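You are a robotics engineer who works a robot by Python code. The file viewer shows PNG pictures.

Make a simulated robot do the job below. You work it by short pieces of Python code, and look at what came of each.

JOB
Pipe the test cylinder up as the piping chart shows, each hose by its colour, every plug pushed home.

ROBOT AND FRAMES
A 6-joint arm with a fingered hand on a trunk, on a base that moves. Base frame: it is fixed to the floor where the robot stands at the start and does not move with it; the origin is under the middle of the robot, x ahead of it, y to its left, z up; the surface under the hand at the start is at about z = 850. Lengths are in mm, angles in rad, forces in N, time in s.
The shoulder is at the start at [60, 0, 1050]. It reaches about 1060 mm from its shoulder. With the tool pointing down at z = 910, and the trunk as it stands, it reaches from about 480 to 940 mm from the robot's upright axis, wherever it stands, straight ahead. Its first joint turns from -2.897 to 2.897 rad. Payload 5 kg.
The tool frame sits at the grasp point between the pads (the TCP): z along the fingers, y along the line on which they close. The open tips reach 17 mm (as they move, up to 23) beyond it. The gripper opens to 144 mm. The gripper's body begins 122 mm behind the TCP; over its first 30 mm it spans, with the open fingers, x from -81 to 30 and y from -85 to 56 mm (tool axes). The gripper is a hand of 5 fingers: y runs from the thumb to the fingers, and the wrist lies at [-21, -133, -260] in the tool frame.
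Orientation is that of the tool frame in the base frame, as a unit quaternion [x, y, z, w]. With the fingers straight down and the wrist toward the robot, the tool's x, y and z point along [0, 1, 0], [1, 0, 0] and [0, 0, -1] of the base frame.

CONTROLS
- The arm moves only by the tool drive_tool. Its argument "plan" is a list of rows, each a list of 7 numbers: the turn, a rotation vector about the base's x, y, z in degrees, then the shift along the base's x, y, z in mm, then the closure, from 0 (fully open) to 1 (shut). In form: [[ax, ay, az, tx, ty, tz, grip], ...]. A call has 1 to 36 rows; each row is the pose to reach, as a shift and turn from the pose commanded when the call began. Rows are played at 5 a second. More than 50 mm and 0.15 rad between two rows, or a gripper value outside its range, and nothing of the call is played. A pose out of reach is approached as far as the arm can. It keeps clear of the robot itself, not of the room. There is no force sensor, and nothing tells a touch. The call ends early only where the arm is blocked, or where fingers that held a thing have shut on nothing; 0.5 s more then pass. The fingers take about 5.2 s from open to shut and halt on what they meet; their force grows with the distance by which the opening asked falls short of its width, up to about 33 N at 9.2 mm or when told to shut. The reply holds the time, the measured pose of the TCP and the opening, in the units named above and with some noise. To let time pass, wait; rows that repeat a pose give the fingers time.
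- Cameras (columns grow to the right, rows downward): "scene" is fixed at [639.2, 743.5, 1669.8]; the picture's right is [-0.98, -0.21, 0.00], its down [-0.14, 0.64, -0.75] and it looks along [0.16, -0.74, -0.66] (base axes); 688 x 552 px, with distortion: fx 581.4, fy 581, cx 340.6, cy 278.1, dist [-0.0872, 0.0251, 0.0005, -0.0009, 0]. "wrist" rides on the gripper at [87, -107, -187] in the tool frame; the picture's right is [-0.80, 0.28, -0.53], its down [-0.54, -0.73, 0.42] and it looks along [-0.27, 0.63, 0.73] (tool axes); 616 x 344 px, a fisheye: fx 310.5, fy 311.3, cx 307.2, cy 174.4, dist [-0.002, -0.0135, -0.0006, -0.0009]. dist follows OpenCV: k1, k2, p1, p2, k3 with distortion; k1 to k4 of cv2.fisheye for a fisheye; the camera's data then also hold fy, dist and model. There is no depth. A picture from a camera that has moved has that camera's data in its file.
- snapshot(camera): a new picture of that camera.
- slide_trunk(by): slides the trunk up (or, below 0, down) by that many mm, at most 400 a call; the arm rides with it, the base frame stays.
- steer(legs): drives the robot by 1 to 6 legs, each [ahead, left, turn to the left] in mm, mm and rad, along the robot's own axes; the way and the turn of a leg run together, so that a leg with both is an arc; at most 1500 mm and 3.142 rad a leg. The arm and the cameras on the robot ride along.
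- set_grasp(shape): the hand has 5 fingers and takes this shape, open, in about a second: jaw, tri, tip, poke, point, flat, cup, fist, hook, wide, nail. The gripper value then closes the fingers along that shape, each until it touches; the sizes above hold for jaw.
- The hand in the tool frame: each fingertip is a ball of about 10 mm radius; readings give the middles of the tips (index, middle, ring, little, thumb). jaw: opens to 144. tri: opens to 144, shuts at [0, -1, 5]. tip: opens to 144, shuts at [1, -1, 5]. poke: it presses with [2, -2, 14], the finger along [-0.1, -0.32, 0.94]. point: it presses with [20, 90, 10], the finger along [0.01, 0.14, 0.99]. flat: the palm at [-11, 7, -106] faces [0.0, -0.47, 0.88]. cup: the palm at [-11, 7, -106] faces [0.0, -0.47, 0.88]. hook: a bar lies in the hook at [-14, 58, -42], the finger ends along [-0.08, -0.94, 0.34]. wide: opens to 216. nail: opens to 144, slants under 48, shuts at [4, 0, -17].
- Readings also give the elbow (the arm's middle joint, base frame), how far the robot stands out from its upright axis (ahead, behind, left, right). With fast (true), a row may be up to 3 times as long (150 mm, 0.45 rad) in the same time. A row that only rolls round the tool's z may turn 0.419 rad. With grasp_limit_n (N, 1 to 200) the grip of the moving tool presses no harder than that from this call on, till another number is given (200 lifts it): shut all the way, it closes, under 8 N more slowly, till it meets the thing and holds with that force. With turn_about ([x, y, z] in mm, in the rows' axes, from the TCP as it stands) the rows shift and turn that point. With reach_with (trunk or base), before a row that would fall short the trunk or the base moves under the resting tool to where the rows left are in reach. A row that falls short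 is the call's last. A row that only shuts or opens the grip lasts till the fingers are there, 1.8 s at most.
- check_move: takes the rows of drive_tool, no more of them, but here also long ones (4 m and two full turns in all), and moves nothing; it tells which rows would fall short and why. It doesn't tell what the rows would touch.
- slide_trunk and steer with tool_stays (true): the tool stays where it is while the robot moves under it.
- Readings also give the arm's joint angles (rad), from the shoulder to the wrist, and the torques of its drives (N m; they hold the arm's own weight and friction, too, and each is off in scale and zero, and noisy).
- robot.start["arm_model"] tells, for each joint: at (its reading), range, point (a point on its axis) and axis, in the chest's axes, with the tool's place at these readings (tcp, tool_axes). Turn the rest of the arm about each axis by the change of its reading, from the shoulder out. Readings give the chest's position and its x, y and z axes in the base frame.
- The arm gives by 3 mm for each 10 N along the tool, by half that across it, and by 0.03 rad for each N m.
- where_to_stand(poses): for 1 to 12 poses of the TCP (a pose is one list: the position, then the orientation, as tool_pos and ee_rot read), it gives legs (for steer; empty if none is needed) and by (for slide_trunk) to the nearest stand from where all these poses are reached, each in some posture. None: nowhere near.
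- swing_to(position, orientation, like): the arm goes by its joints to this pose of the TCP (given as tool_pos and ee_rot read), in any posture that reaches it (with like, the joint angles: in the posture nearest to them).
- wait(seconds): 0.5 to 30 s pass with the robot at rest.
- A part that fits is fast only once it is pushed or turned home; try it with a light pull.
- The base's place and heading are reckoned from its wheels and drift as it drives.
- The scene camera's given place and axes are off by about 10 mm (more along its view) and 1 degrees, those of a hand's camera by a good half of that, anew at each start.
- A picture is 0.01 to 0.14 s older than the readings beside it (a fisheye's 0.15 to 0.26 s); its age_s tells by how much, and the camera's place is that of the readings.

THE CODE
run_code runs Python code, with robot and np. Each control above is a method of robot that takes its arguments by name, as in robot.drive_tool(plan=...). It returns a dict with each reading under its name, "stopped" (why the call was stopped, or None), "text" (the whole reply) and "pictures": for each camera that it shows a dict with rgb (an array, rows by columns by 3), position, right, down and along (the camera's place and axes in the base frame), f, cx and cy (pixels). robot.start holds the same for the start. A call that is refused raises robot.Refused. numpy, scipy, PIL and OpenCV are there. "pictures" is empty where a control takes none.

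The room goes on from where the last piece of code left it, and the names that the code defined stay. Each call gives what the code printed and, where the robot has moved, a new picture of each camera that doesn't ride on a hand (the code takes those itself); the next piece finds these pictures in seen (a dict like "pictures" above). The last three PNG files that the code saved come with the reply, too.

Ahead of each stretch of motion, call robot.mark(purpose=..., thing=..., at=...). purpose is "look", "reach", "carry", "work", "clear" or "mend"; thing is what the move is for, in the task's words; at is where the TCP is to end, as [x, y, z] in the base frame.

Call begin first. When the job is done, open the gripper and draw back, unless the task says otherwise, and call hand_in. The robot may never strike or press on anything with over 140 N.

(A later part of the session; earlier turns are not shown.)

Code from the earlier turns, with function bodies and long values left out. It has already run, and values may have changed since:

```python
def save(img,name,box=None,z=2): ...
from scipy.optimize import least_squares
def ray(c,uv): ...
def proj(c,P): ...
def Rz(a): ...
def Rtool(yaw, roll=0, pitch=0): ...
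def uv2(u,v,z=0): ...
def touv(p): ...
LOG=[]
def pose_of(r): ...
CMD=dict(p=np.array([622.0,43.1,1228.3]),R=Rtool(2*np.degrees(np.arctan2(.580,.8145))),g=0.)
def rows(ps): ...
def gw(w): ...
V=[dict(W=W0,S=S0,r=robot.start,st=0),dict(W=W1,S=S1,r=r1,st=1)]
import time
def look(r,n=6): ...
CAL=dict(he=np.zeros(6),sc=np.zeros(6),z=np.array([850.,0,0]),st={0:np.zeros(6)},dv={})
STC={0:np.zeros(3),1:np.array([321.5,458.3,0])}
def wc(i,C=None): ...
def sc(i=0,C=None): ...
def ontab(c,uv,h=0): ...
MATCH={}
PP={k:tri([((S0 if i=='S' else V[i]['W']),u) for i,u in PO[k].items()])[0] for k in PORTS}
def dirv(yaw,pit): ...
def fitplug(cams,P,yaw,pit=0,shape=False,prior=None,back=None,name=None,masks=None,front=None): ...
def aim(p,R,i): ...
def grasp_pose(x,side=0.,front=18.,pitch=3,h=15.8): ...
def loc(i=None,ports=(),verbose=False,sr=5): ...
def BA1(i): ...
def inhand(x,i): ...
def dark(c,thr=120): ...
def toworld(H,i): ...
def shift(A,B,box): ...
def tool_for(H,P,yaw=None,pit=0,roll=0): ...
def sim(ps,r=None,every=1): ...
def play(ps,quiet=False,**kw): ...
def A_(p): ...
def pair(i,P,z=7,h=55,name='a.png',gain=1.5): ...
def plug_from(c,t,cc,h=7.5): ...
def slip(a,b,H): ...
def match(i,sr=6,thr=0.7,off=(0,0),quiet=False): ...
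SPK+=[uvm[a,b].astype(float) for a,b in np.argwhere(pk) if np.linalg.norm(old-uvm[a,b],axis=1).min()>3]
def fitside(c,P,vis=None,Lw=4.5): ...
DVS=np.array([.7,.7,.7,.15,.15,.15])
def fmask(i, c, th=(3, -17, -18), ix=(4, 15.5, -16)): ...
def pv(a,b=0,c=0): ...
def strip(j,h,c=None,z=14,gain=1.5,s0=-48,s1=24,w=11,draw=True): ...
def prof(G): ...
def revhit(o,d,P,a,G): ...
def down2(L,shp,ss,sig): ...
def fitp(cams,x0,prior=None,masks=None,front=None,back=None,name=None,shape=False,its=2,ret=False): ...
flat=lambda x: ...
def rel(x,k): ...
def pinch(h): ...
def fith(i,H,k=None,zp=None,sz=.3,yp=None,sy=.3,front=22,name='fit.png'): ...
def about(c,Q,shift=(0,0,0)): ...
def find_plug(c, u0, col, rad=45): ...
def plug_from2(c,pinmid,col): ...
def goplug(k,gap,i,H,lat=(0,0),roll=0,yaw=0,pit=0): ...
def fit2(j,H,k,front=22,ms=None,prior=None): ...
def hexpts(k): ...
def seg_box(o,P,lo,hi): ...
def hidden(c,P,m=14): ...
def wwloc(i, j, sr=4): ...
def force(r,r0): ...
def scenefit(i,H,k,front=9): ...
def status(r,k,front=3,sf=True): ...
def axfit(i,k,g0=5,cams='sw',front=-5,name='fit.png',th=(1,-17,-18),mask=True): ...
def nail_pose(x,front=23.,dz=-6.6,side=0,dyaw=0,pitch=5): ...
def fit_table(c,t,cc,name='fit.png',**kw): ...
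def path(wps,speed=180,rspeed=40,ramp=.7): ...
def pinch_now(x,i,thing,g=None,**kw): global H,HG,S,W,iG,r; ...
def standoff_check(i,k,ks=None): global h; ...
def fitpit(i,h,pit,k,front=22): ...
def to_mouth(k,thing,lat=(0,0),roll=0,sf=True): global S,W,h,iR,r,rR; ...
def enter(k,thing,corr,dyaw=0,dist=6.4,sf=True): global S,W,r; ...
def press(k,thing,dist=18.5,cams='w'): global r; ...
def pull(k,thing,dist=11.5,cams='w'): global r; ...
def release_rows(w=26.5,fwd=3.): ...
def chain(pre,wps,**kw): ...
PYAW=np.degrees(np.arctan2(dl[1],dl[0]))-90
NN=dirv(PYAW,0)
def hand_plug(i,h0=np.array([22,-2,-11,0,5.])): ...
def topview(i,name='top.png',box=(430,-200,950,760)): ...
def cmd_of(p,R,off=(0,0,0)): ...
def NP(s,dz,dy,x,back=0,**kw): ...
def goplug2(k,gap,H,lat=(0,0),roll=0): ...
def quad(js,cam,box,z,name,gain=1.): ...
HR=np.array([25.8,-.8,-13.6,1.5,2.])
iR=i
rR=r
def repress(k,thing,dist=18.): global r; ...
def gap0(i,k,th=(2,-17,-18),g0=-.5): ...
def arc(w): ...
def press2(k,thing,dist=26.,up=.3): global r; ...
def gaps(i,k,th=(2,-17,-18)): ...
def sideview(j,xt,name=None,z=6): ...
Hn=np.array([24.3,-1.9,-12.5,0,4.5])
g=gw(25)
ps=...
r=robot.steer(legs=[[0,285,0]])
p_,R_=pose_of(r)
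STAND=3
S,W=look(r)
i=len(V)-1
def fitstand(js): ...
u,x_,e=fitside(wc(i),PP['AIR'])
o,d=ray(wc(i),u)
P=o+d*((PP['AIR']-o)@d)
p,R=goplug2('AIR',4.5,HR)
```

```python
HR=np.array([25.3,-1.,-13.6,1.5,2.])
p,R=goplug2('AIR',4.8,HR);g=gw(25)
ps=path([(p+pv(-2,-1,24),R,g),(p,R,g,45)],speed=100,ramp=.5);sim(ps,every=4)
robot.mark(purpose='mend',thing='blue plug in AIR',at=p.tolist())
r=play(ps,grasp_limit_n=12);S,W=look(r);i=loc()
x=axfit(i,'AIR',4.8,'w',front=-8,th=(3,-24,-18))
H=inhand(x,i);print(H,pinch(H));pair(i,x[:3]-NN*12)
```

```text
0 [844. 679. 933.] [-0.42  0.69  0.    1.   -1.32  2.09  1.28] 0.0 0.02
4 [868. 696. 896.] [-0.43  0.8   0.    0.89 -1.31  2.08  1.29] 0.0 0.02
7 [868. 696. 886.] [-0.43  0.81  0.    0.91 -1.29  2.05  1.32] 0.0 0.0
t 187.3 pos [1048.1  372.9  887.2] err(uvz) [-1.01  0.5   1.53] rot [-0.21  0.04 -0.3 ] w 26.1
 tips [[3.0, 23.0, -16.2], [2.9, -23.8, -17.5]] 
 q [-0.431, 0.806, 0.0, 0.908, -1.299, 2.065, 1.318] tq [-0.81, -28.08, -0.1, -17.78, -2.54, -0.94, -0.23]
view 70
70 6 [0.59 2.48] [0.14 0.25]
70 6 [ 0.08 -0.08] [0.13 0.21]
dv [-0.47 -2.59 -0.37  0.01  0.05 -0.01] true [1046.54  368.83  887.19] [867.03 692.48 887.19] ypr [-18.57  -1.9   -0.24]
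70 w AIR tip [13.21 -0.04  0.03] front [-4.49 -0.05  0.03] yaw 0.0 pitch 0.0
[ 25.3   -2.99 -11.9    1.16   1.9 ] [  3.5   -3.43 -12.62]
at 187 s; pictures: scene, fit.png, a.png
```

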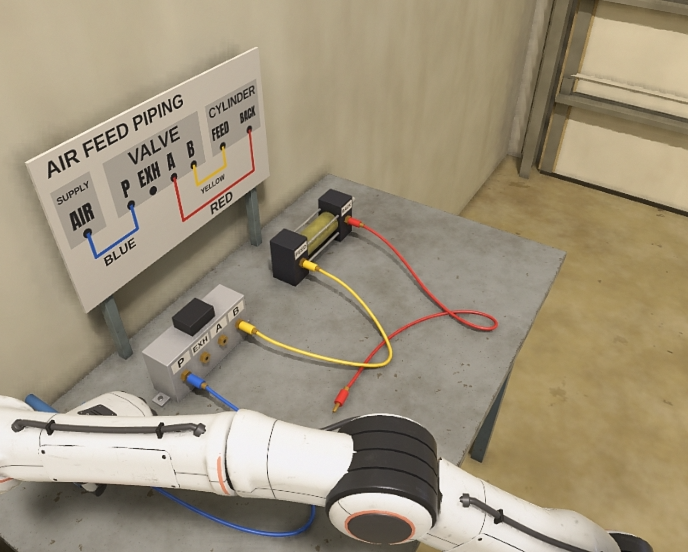

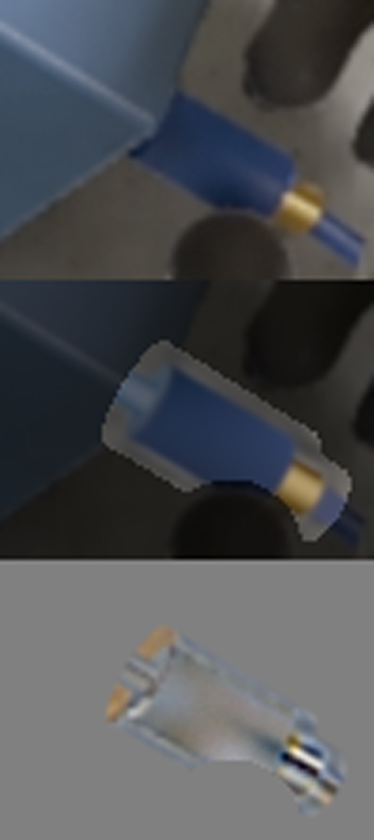

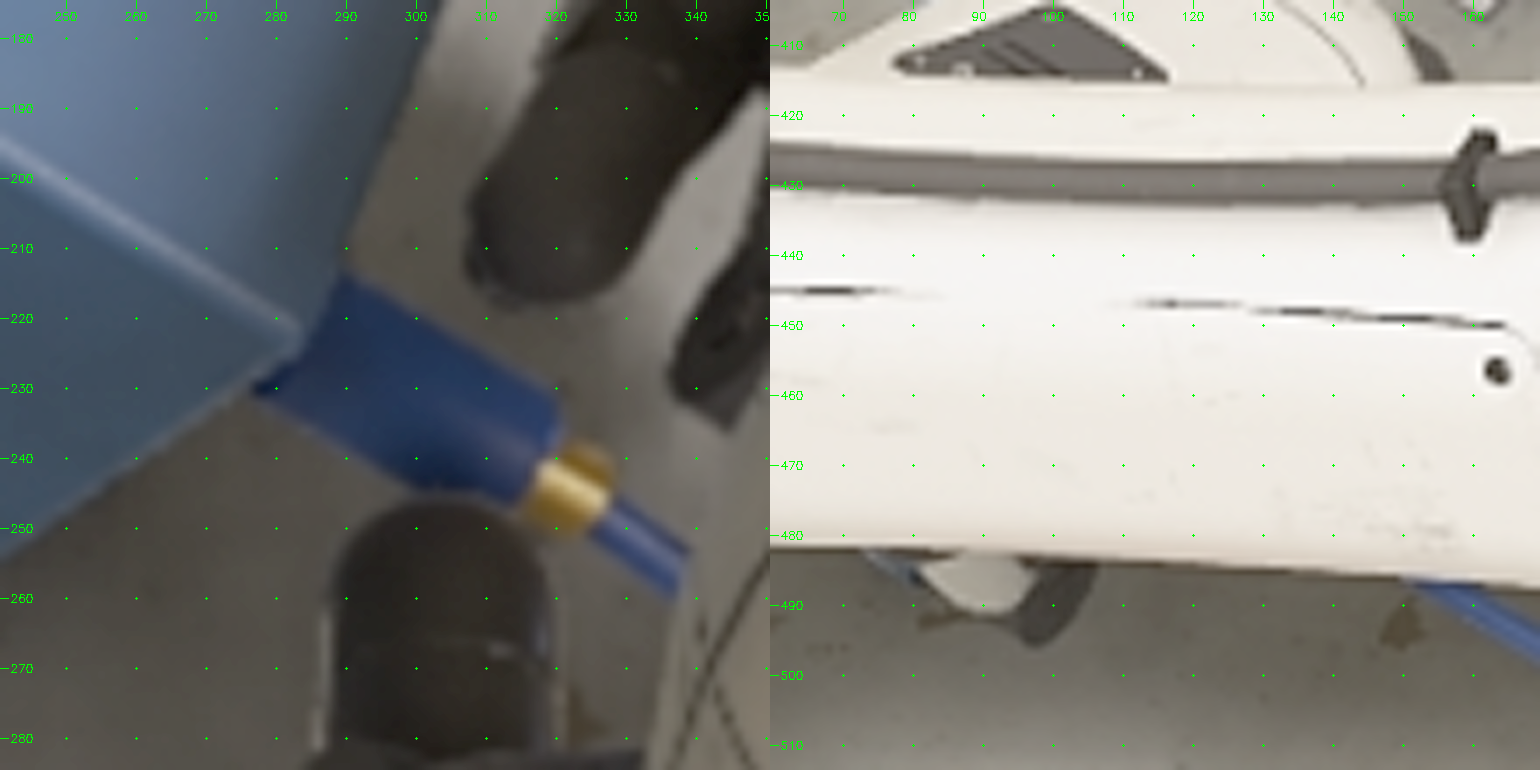

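```python
print(r['robot x, y, heading']);fitstand([70])
def repress(k,thing,dist=18.,zt=-13.9,yt=-1.2):
    global r,iR,rR
    iR=len(V)-1;rR=r;pc=pinch(H)
    p0=CMD['p']+pv(0,-(pc[1]-yt),-(pc[2]-zt));R=CMD['R'];robot.mark(purpose='work',thing=thing,at=(p0+pv(dist)).tolist())
    r=play([(p0,R,CMD['g']),(p0,R,1.)]+[(p0+pv(s*dist),R,1.) for s in (.06,.2,.38,.56,.72,.86,.96,1)],grasp_limit_n=33);i=status(r,k,sf=False)
    for g0 in (-1,2,5): axfit(i,k,g0,'w',front=-16,th=(2,-17,-18),name=None)
    return i
i=repress('AIR','blue plug into AIR',18.)
```

```text
[314.2, 458.1, -0.333]
stand [-1.65 -2.49 -0.05  0.    0.   -0.11] dv [[-0.   -0.01 -0.1   0.01  0.01 -0.  ]]
t 190.4 pos [1059.4  371.1  885.5] err(uvz) [-7.77  0.46  1.11] rot [ 0.22 -0.26 -0.99] w 8.0
 tips [[6.1, 14.9, -15.4], [-2.4, -15.4, -19.3]] 
 q [-0.428, 0.867, 0.0, 0.808, -1.321, 2.112, 1.276] tq [0.04, -30.38, 0.12, -26.22, -5.35, -8.8, 1.19]
view 71
ww 54 med 0.09000000000000001 dv [-0.81  1.25 -0.02 -0.01  0.02  0.1 ] true-cmd [-9.26 -2.81  1.11]
px shift tip/front/collar [[3.0, -5.0, 0.97], [5.0, -2.8, 0.29], [-3.9, 5.0, 0.78]]
push force (in,left,up) [38.4  7.5 -0.3]
AIR tip [23.04  2.75 -1.52] front [ 5.34  2.91 -1.57] yaw -0.5 pitch 0.2
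71 w AIR tip [17.59  0.01 -0.03] front [-0.11 -0.02  0.03] yaw 0.1 pitch -0.2
71 w AIR tip [17.54  0.01 -0.03] front [-0.16 -0.    0.02] yaw 0.1 pitch -0.1
71 w AIR tip [12.79  0.1   0.03] front [-4.91 -0.03 -0.09] yaw 0.4 pitch 0.4
at 190 s; pictures: scene, a.png
```

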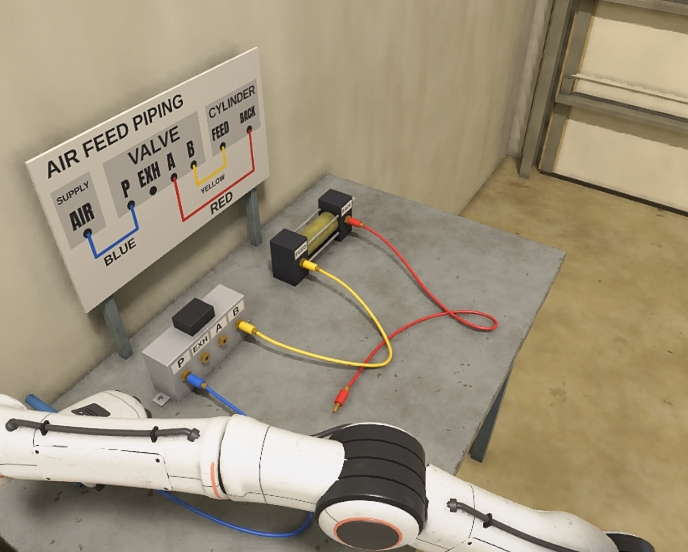

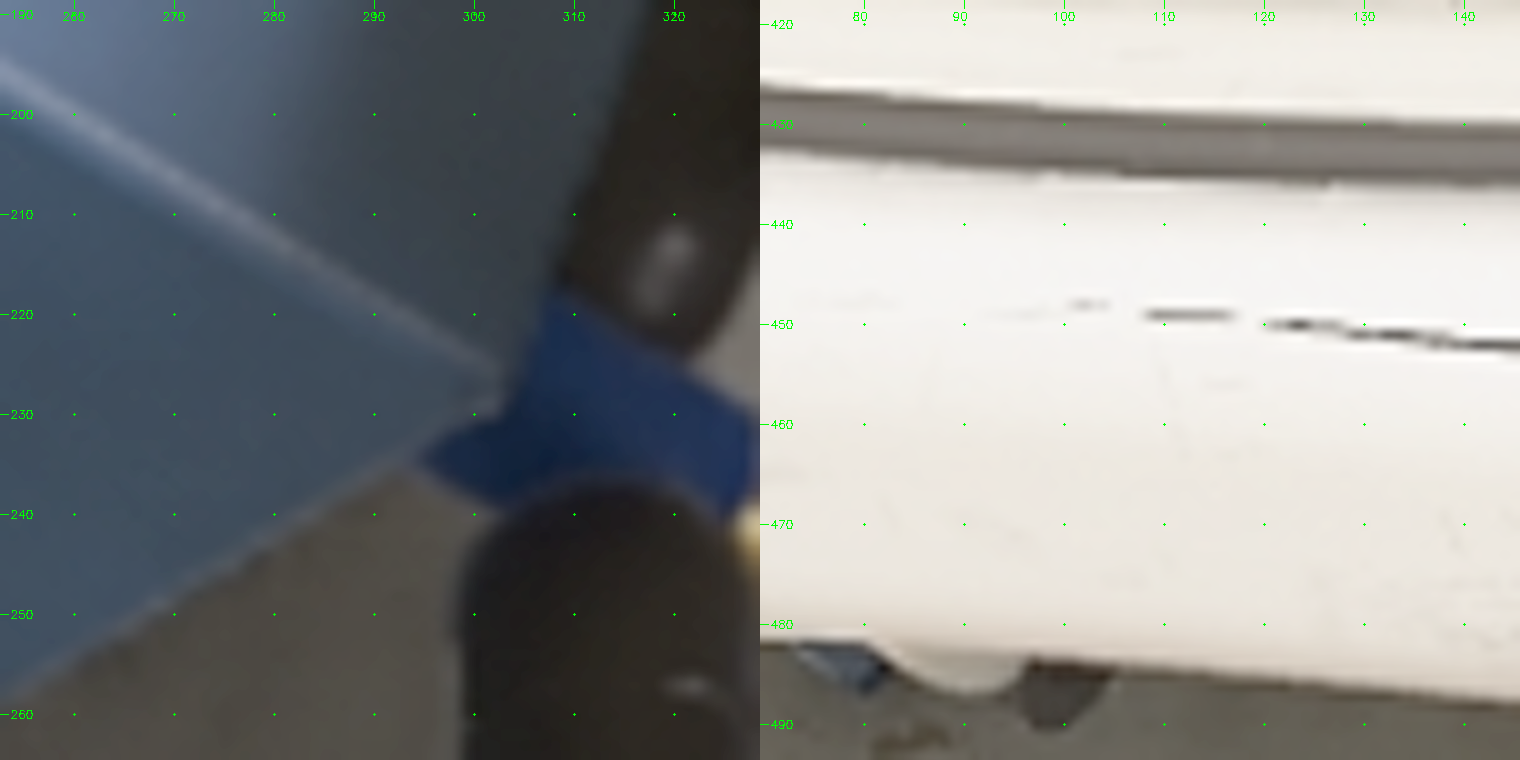

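```python
i=pull('AIR','blue plug in AIR',dist=13.5,cams='')
for g0 in (-1,2): axfit(i,'AIR',g0,'w',front=-16,th=(2,-17,-18),name=None)
```

```text
t 191.5 pos [1056.8  371.3  886.5] err(uvz) [ 3.21 -0.33  2.11] rot [-0.06  0.25 -0.3 ] w 8.2
 tips [[5.7, 14.0, -15.9], [1.0, -15.0, -18.9]] 
 q [-0.431, 0.833, 0.0, 0.864, -1.309, 2.084, 1.295] tq [-1.64, -28.84, -0.26, -16.33, -1.86, 1.01, -0.72]
view 72
ww 60 med 0.08000000000000002 dv [-0.66  1.37 -0.48 -0.01 -0.09 -0.04] true-cmd [ 1.79 -3.46  1.44]
px shift tip/front/collar [[3.5, -5.0, 0.96], [3.4, -3.8, 0.29], [5.0, -2.0, 0.9]]
push force (in,left,up) [-10.2  -1.    2. ]
AIR tip [20.61  2.63 -1.35] front [ 2.91  2.6  -1.34] yaw 0.1 pitch -0.0
72 w AIR tip [17.68 -0.01  0.  ] front [-0.02 -0.03  0.03] yaw 0.1 pitch -0.1
72 w AIR tip [17.59 -0.02  0.  ] front [-0.11 -0.03  0.02] yaw 0.0 pitch -0.0
at 191 s; pictures: scene, a.png
```

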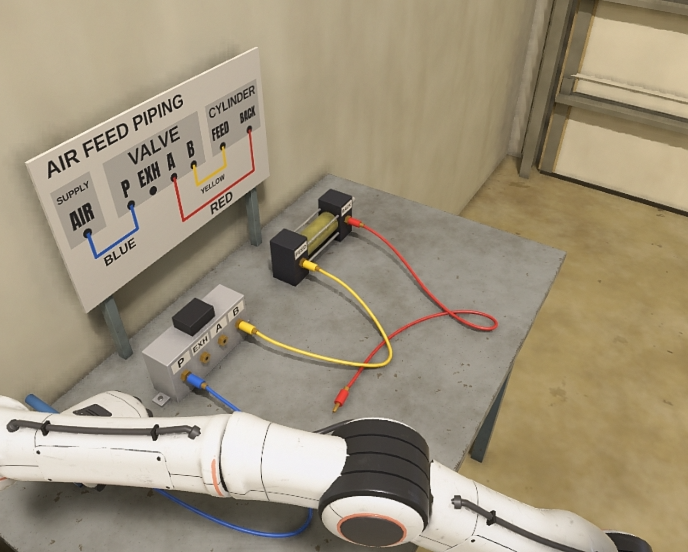

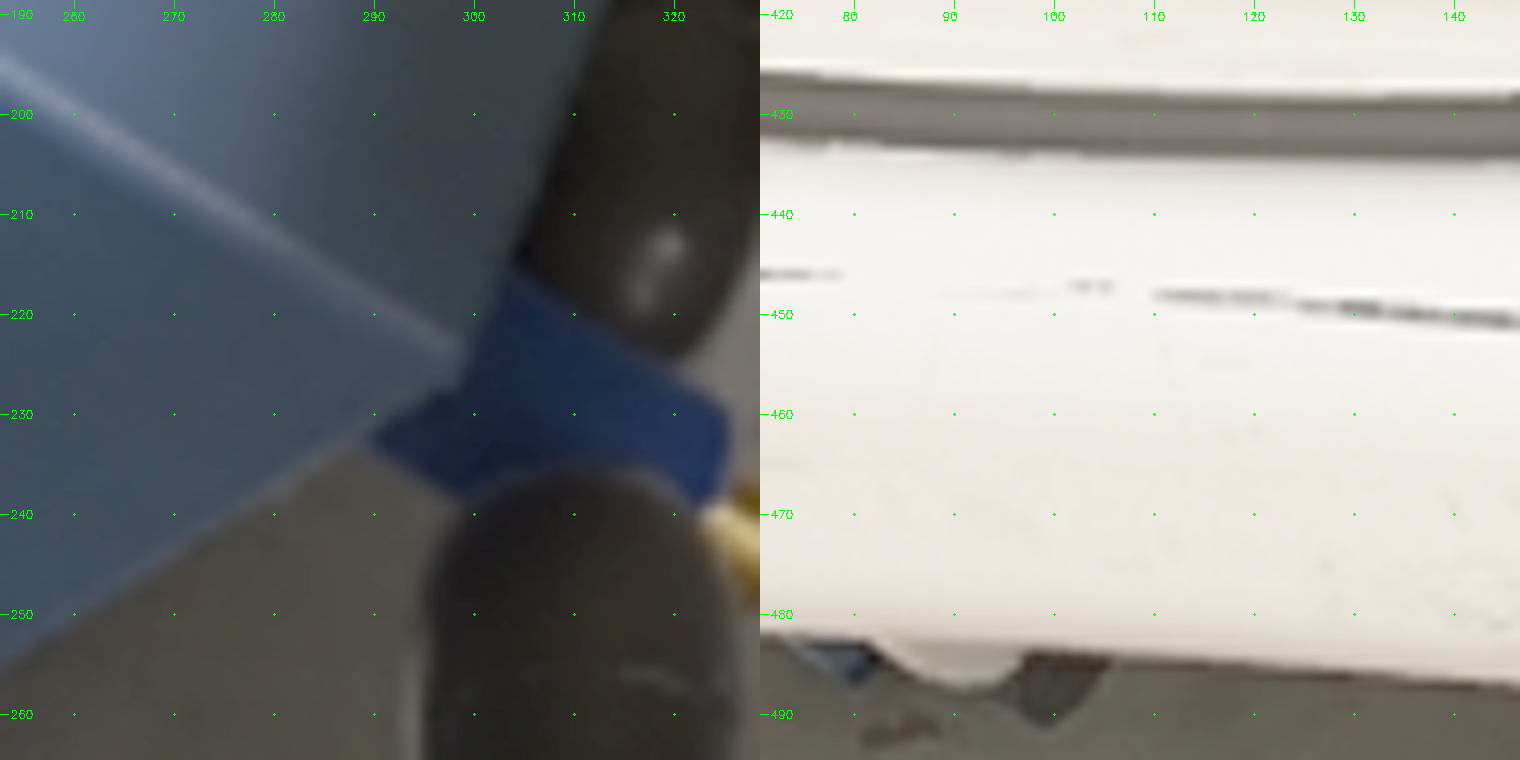

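```python
OFF2=pv(-.8,1.1,1.1)
p,R=goplug2('P',4.4,HR);g=gw(25)
ps=chain(release_rows(25,2.5),[(CMD['p']+pv(-2,0,24),CMD['R'],g,60),(CMD['p']+pv(-10,-40,38),CMD['R'],g),(p+pv(-6,35,38),R,g),(p+pv(-1,0,22),R,g,120),(p,R,g,50)],speed=170,rspeed=42,ramp=.5)
print(len(ps));sim(ps,every=4)
robot.mark(purpose='mend',thing='blue plug in P',at=p.tolist())
r=play(ps,grasp_limit_n=12);S,W=look(r);i=loc()
x=axfit(i,'P',4.4,'w',front=-12,th=(3,-24,-18))
H=inhand(x,i);print(H,pinch(H));pair(i,x[:3]-NN*12)
```

```text
15
0 [875. 699. 884.] [-0.43  0.83  0.    0.88 -1.3   2.06  1.31] 0.0 0.02
4 [871. 699. 907.] [-0.43  0.81  0.    0.86 -1.33  2.12  1.25] 0.0 0.02
8 [860. 570. 922.] [-0.26  0.59  0.    1.17 -1.22  1.86  1.31] 0.0 0.06
12 [866. 520. 890.] [-0.18  0.59  0.    1.25 -1.17  1.71  1.36] 0.0 0.02
14 [867. 520. 884.] [-0.18  0.6   0.    1.25 -1.17  1.7   1.37] 0.0 0.0
t 195.5 pos [989.9 206.8 886.3] err(uvz) [0.05 0.98 2.03] rot [ 0.07  0.24 -0.28] w 25.8
 tips [[3.0, 23.0, -15.3], [3.6, -23.9, -17.3]] 
 q [-0.182, 0.606, 0.0, 1.237, -1.175, 1.714, 1.363] tq [-0.55, -26.31, -0.44, -17.36, -2.75, -0.87, -0.18]
view 73
73 7 [-0.78 -0.23] [0.55 0.41]
73 7 [-0.06 -0.14] [0.39 0.38]
dv [-0.03  0.08 -0.27  0.03  0.03  0.08] true [987.93 202.98 885.92] [866.23 516.59 885.92] ypr [-18.37  -1.66  -0.08]
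73 w P tip [13.99 -0.21  0.11] front [-3.71 -0.07  0.1 ] yaw -0.5 pitch 0.1
[ 24.95  -1.04 -13.19   1.84   1.61] [  3.5   -1.72 -13.79]
at 196 s; pictures: scene, fit.png, a.png
```

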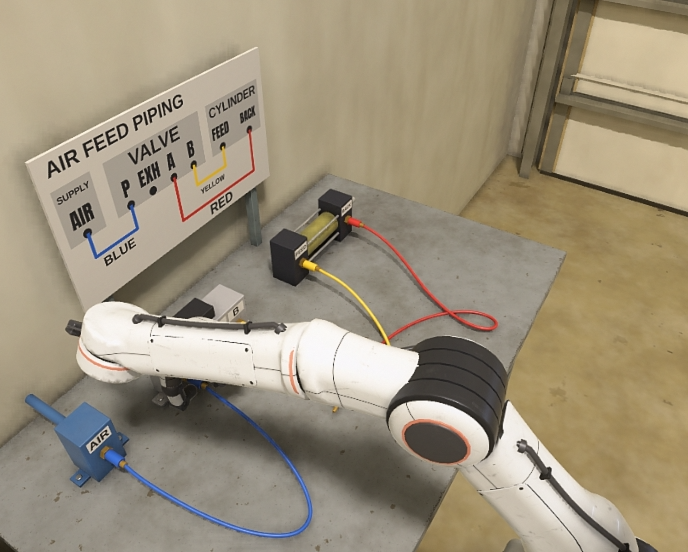

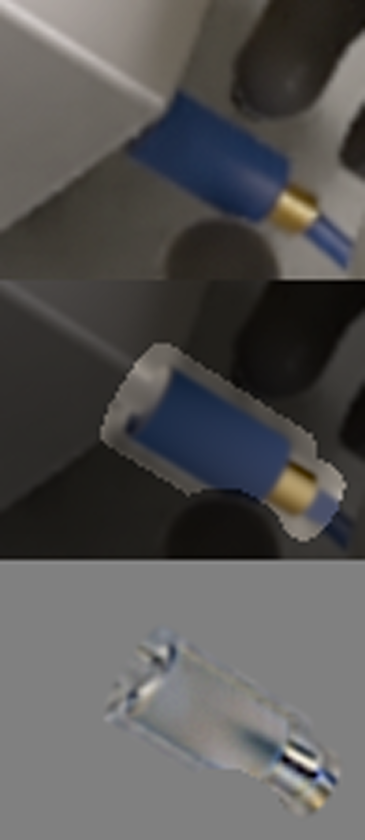

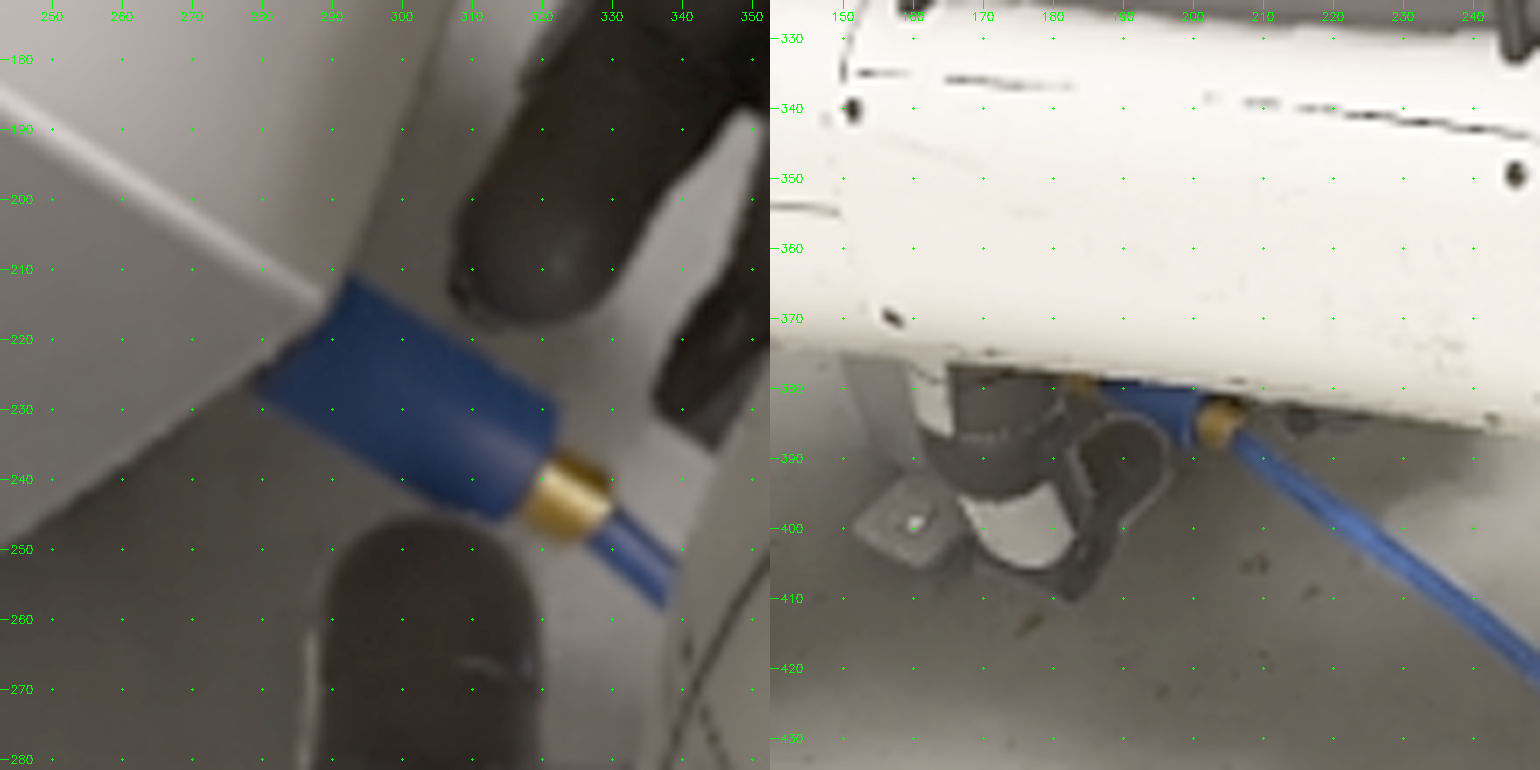

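```python
i=repress('P','blue plug into P',17.)
for g0 in (0,4): axfit(i,'P',g0,'s',front=-16,th=(2,-17,-18),name=None)
```

```text
t 198.4 pos [998.3 204.2 885.9] err(uvz) [-8.16  0.92  1.74] rot [ 0.13 -0.12 -0.75] w 9.1
 tips [[4.3, 14.0, -15.8], [-0.3, -14.9, -18.7]] 
 q [-0.176, 0.641, 0.0, 1.187, -1.176, 1.731, 1.353] tq [-1.73, -26.03, 0.14, -25.99, -4.76, -7.78, 1.01]
view 74
ww 55 med 0.128 dv [-1.68  0.39 -0.17  0.    0.14  0.08] true-cmd [-10.73  -3.86   1.5 ]
px shift tip/front/collar [[3.5, 1.8, 0.88], [5.0, 5.0, 0.68], [5.0, -0.9, 0.91]]
push force (in,left,up) [33.1  0.9 -3. ]
P tip [20.73 -0.73  0.04] front [ 3.03 -0.41 -0.05] yaw -1.0 pitch 0.3
74 w P tip [17.77  0.08  0.05] front [ 0.08 -0.2  -0.01] yaw 0.9 pitch 0.2
74 w P tip [17.48  0.09  0.1 ] front [-0.22 -0.18 -0.07] yaw 0.9 pitch 0.6
74 w P tip [10.13 -0.21  0.05] front [-7.57  0.02  0.05] yaw -0.7 pitch 0.0
74 s P tip [17.19  0.08 -0.04] front [-0.51  0.04 -0.07] yaw 0.1 pitch 0.1
74 s P tip [15.33 -0.06 -0.01] front [-2.37  0.06 -0.01] yaw -0.4 pitch 0.0
at 198 s; pictures: scene, a.png
```

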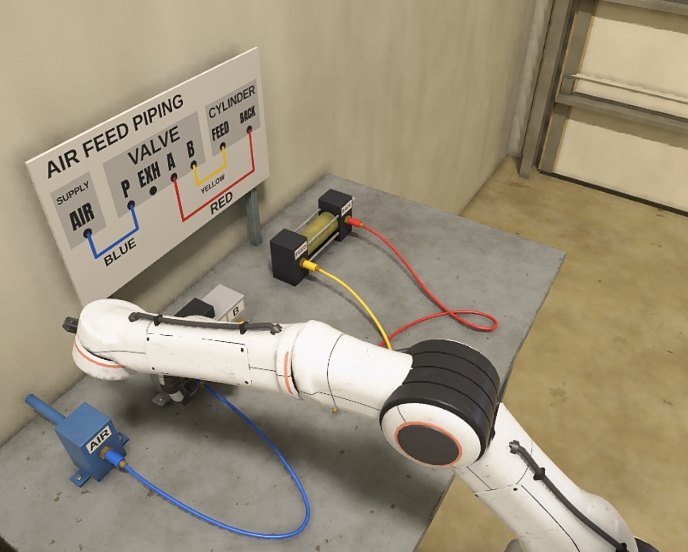

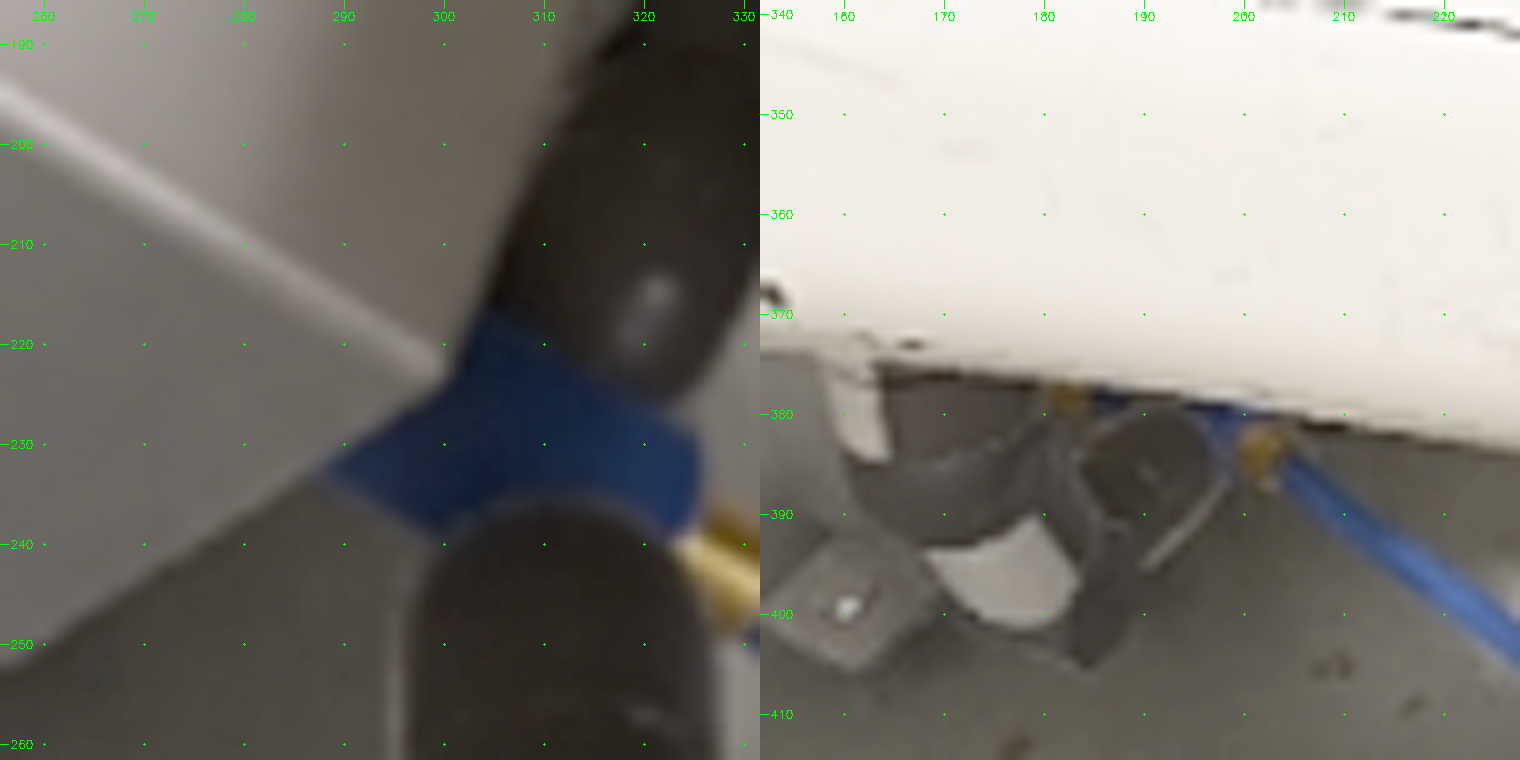

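```python
i=pull('P','blue plug in P',dist=13,cams='')
axfit(i,'P',-1,'w',front=-16,th=(2,-17,-18),name=None);axfit(i,'P',0,'s',front=-16,th=(2,-17,-18),name=None)
for g0 in (0,3): axfit(i,'AIR',g0,'s',front=2,name=None,mask=False)
x=xR=fit_table(sc(72),(333,411.5),(346,388),name=None)
OFF2=pv(-.5,1.,1.6);g=gw(26)
ps=chain(release_rows(25,2.5),[(CMD['p']+pv(-4,0,26),CMD['R'],g,60),(uv2(800,490,935),Rtool(5,0,4),g),NP(0,50,-12,x)+(g,),NP(0,20,0,x)+(g,60)],speed=170,rspeed=42,ramp=.5)
print(len(ps));sim(ps+[NP(0,0,0,x)+(g,)],every=3);print(robot.check_move(plan=rows(ps+[NP(0,0,0,x)+(g,)]))['text'])
```

```text
t 199.6 pos [994.9 205.1 885.3] err(uvz) [1.33 0.53 1.14] rot [ 0.07  0.24 -0.16] w 9.1
 tips [[4.3, 14.0, -15.8], [2.6, -15.1, -19.0]] 
 q [-0.18, 0.621, 0.0, 1.215, -1.176, 1.721, 1.354] tq [-0.72, -26.29, -0.08, -15.95, -2.26, 0.24, -0.56]
view 75
ww 59 med 0.09200000000000001 dv [ 0.19 -0.03  0.04 -0.05 -0.13 -0.04] true-cmd [ 0.94 -3.92  1.09]
px shift tip/front/collar [[0.8, 0.7, 0.9], [5.0, 5.0, 0.89], [3.2, -1.2, 0.91]]
push force (in,left,up) [-5.8  0.6  0.4]
P tip [19.39 -0.35 -0.37] front [ 1.69 -0.2  -0.47] yaw -0.5 pitch 0.3
75 w P tip [17.98 -0.04  0.02] front [ 0.28 -0.02 -0.09] yaw -0.1 pitch 0.4
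75 s P tip [17.52  0.04 -0.04] front [-0.18  0.09 -0.08] yaw -0.1 pitch 0.1
75 s AIR tip [17.12 -0.1  -0.01] front [-0.58 -0.02  0.  ] yaw -0.3 pitch -0.0
75 s AIR tip [16.83 -0.09 -0.01] front [-0.87  0.01  0.06] yaw -0.3 pitch -0.2
plug [761.41 165.44 857.67  77.14   0.  ] [664.65 406.64 857.67]
20
0 [873. 520. 884.] [-0.18  0.63  0.    1.21 -1.17  1.71  1.36] 0.0 0.01
3 [872. 521. 896.] [-0.18  0.61  0.    1.2  -1.18  1.74  1.34] 0.0 0.02
6 [834. 506. 928.] [-0.16  0.37  0.    1.49 -1.11  1.48  1.29] 0.0 0.19
9 [762. 466. 932.] [-0.02  0.02  0.    1.93 -0.91  0.97  1.06] 0.0 0.17
12 [697. 414. 914.] [ 0.27 -0.18  0.    2.18 -0.3   0.56  0.22] 0.0 0.39
15 [669. 388. 890.] [ 0.52 -0.14  0.    2.21  0.48  0.65 -1.03] 0.0 0.32
18 [669. 388. 863.] [ 0.56 -0.05  0.    2.19  0.62  0.75 -1.41] 0.0 0.07
20 [669. 388. 841.] [ 0.57 -0.01  0.    2.21  0.69  0.72 -1.48] 0.0 0.07
every row is in reach
fingertips at the last pose, as now bent (base frame): [[773.0, 147.0, 859.0], [750.0, 129.0, 925.0], [742.0, 106.0, 932.0], [736.0, 90.0, 938.0], [745.0, 151.0, 861.0]]
at 200 s; pictures: scene, a.png
```

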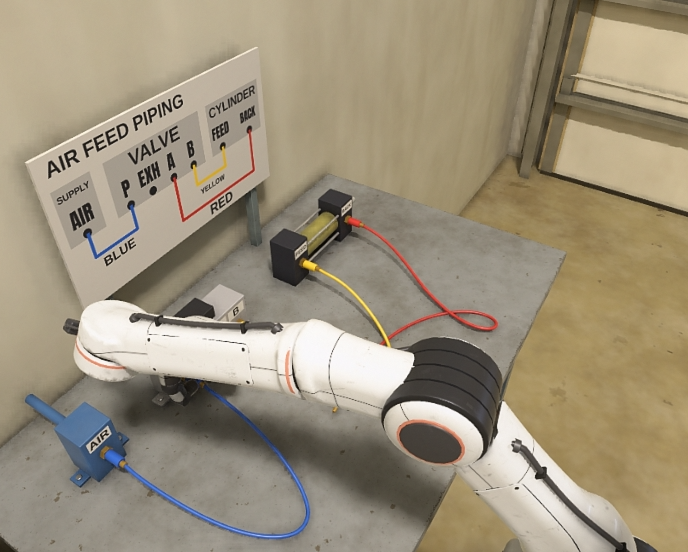

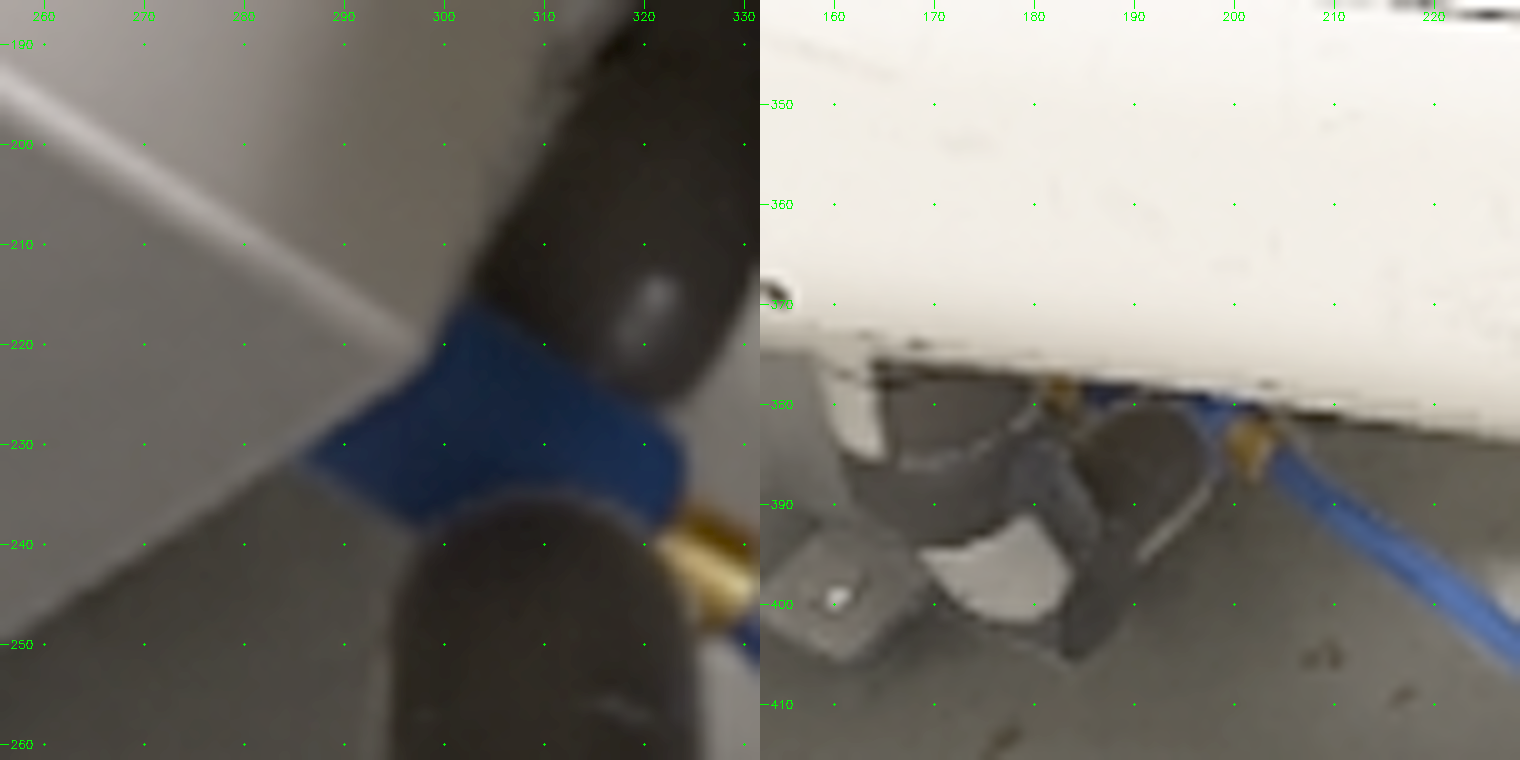

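```python
robot.mark(purpose='reach',thing='free red plug',at=NP(0,0,0,x)[0].tolist())
r=play(ps,grasp_limit_n=12);S,W=look(r);i=loc();fitstand([70,73,i])
xw=fitplug([wc(i)],xR[:3],xR[3],0,prior=flat,masks=[fmask(i,wc(i),th=(3,-24,-18))])
xw=fitp([wc(i)],xw,prior=flat,masks=[fmask(i,wc(i),th=(3,-24,-18))],name='fit.png');print(xw,xR)
pair(i,xw[:3]-30*dirv(xw[3],0),z=6,h=65)
```

```text
t 205.4 pos [760.1 147.9 863.1] err(uvz) [-0.03  1.42  1.66] rot [-0.22  0.3  -0.28] w 25.7
 tips [[3.2, 22.9, -15.6], [2.8, -23.8, -18.2]] 
 q [0.559, -0.049, 0.0, 2.189, 0.609, 0.75, -1.401] tq [-1.15, -14.49, 0.18, -17.75, 1.79, -0.3, -0.19]
view 76
76 89 [0.25 0.19] [0.44 0.48]
76 94 [-0.03 -0.  ] [0.3 0.3]
dv [-1.04 -0.44  1.01  0.    0.03  0.1 ] true [756.85 143.93 864.16] [667.41 384.83 864.16] ypr [76.96 -4.7  -1.28]
stand [-2.21 -3.2   0.1  -0.    0.01 -0.06] dv [[ 0.43 -0.09 -0.19  0.02  0.   -0.05]
 [ 0.28  0.32 -0.33  0.02  0.03  0.05]
 [-0.79 -0.24  0.81  0.01  0.02  0.05]]
[761.54 165.43 857.67  77.53   0.  ] [761.41 165.44 857.67  77.14   0.  ]
at 205 s; pictures: scene, fit.png, a.png
```

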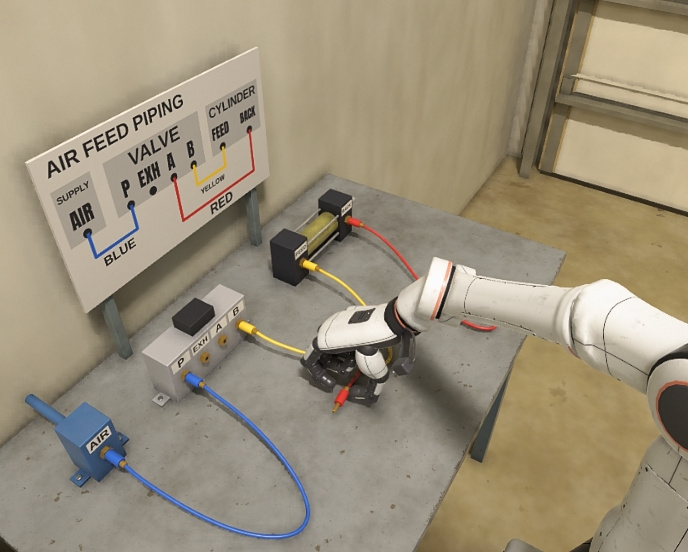

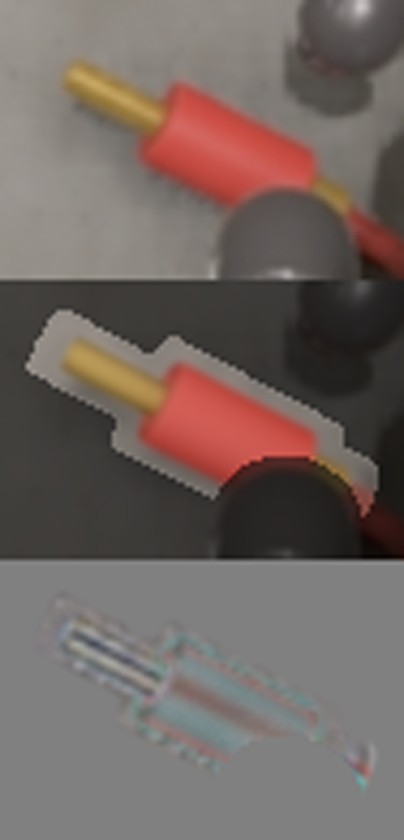

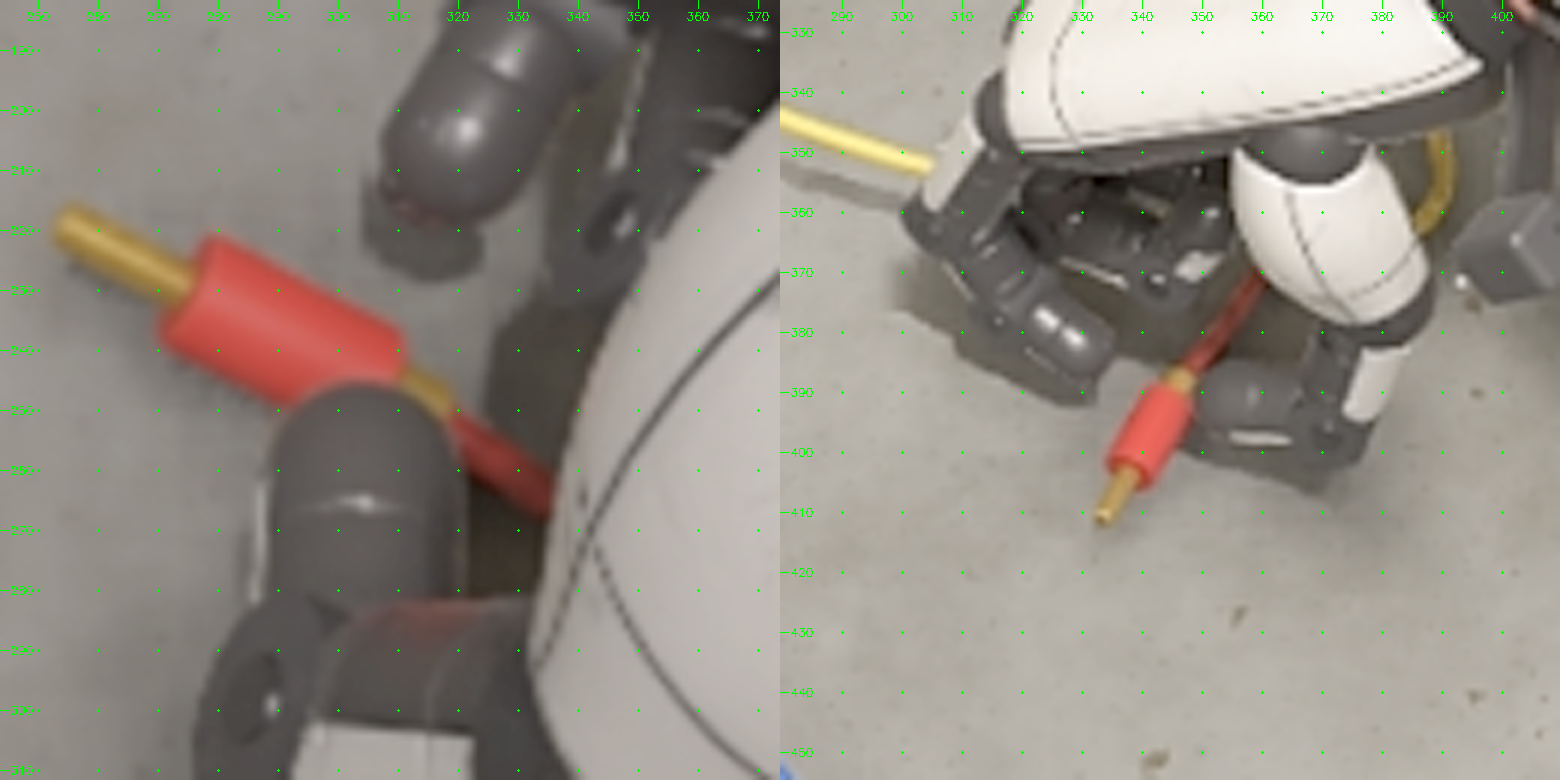

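```python
i=pinch_now(xw,i,'free red plug',g=gw(23),front=24.)
```

```text
t 207.4 pos [760.1 145.6 841.6] err(uvz) [ 0.03 -0.28  1.34] rot [ 0.15  0.34 -0.4 ] w 16.3
 tips [[3.9, 15.8, -18.4], [3.6, -16.6, -20.4]] 
 q [0.571, -0.005, 0.0, 2.201, 0.686, 0.731, -1.489] tq [-1.16, -15.01, -0.58, -17.12, 1.74, -0.01, -0.27]
view 77
77 70 [-0.4  -1.01] [0.36 0.33]
77 75 [-0.01  0.02] [0.22 0.27]
dv [ 0.15  0.83  0.47 -0.01 -0.05  0.12] true [757.83 142.55 842.2 ] [668.79 383.84 842.2 ] ypr [77.52 -5.35 -1.4 ]
[762.7  165.26 857.68  77.86  -0.  ] [ 24.57   0.17 -13.24  -0.48   5.34] [  3.5    0.35 -15.21]
at 207 s; pictures: scene, fit.png, a.png
```

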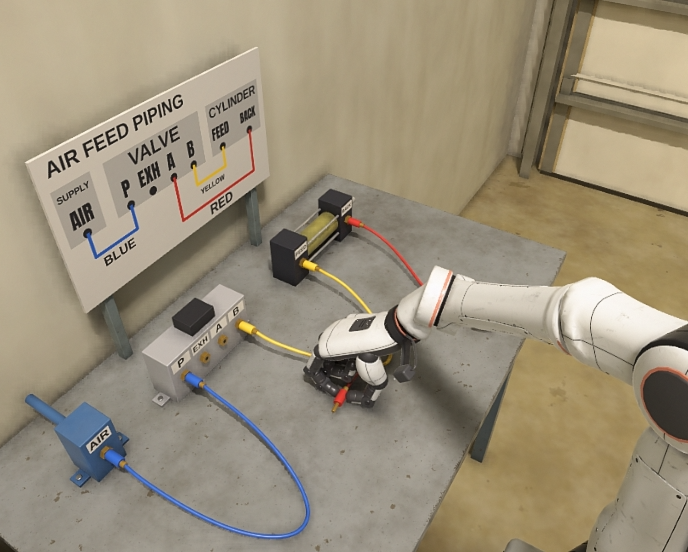

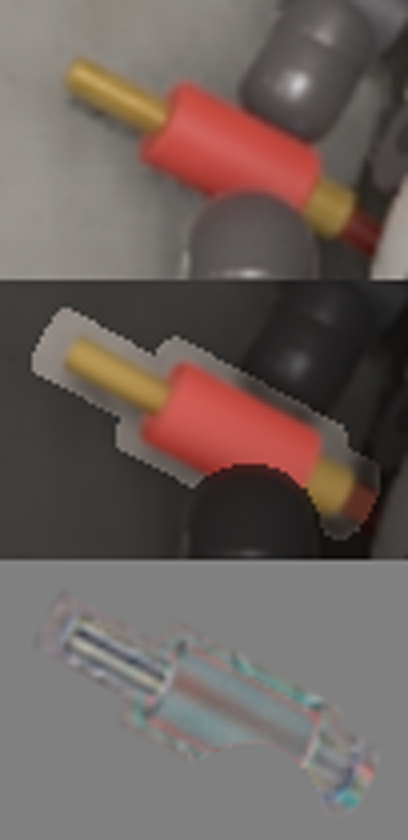

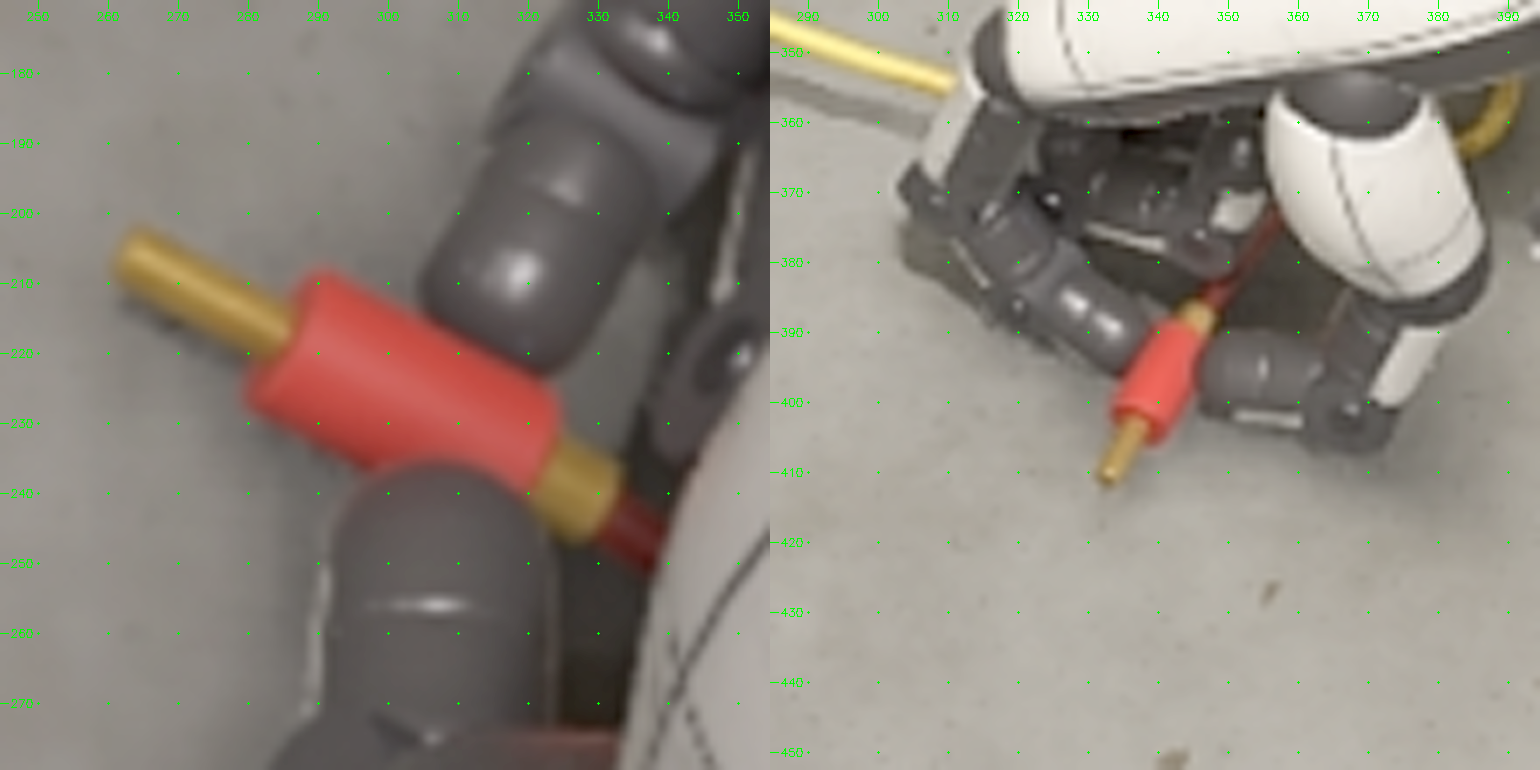

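```python
time.sleep(1.0);rr=robot.snapshot(camera='wrist');print(rr['text'][:700])
```

```text
taken
at 207 s; pictures: none, as the robot has not moved
```

```python
p=CMD['p']+[0,0,1.2];robot.mark(purpose='reach',thing='free red plug',at=p.tolist())
r=play([(p,CMD['R'],1.)]*3,grasp_limit_n=12);S,W=look(r);i=loc();iG=i
x=fitplug([wc(i)],xw[:3],xw[3],0,prior=flat,masks=[fmask(i,wc(i))])
x=fitp([wc(i)],x,prior=flat,masks=[fmask(i,wc(i))]);print(x,inhand(x,i),pinch(inhand(x,i)))
x2=fitp([wc(i),sc(i)],x,masks=[fmask(i,wc(i)),fmask(i,sc(i))],back=[40,12],name='fit.png');print(x2,inhand(x2,i),pinch(inhand(x2,i)))
H=inhand(x,i);HG=H.copy();pair(i,x[:3]-12*dirv(x[3],0))
```

```text
t 208.3 pos [760.2 146.5 843.9] err(uvz) [-0.17  0.6   2.44] rot [ 0.13  0.17 -0.25] w 12.2
 tips [[4.2, 15.6, -16.6], [2.8, -16.6, -18.8]] 
 q [0.571, -0.009, 0.0, 2.201, 0.682, 0.733, -1.485] tq [-0.87, -13.83, -0.19, -17.12, 1.68, 0.29, -0.13]
view 78
78 74 [-0.3  -0.61] [0.33 0.34]
78 78 [0.03 0.02] [0.19 0.28]
dv [ 0.65  0.49 -0.06  0.04  0.12  0.06] true [758.18 143.2  843.77] [668.91 384.57 843.77] ypr [77.54 -5.36 -1.41]
[762.64 165.64 857.68  78.1   -0.  ] [ 24.07  -0.19 -11.72  -0.69   5.35] [  3.5    0.06 -13.64]
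[762.49 165.76 857.95  77.76  -0.48] [ 24.19  -0.37 -11.98  -0.36   5.83] [  3.5   -0.24 -14.1 ]
at 208 s; pictures: scene, fit.png, a.png
```

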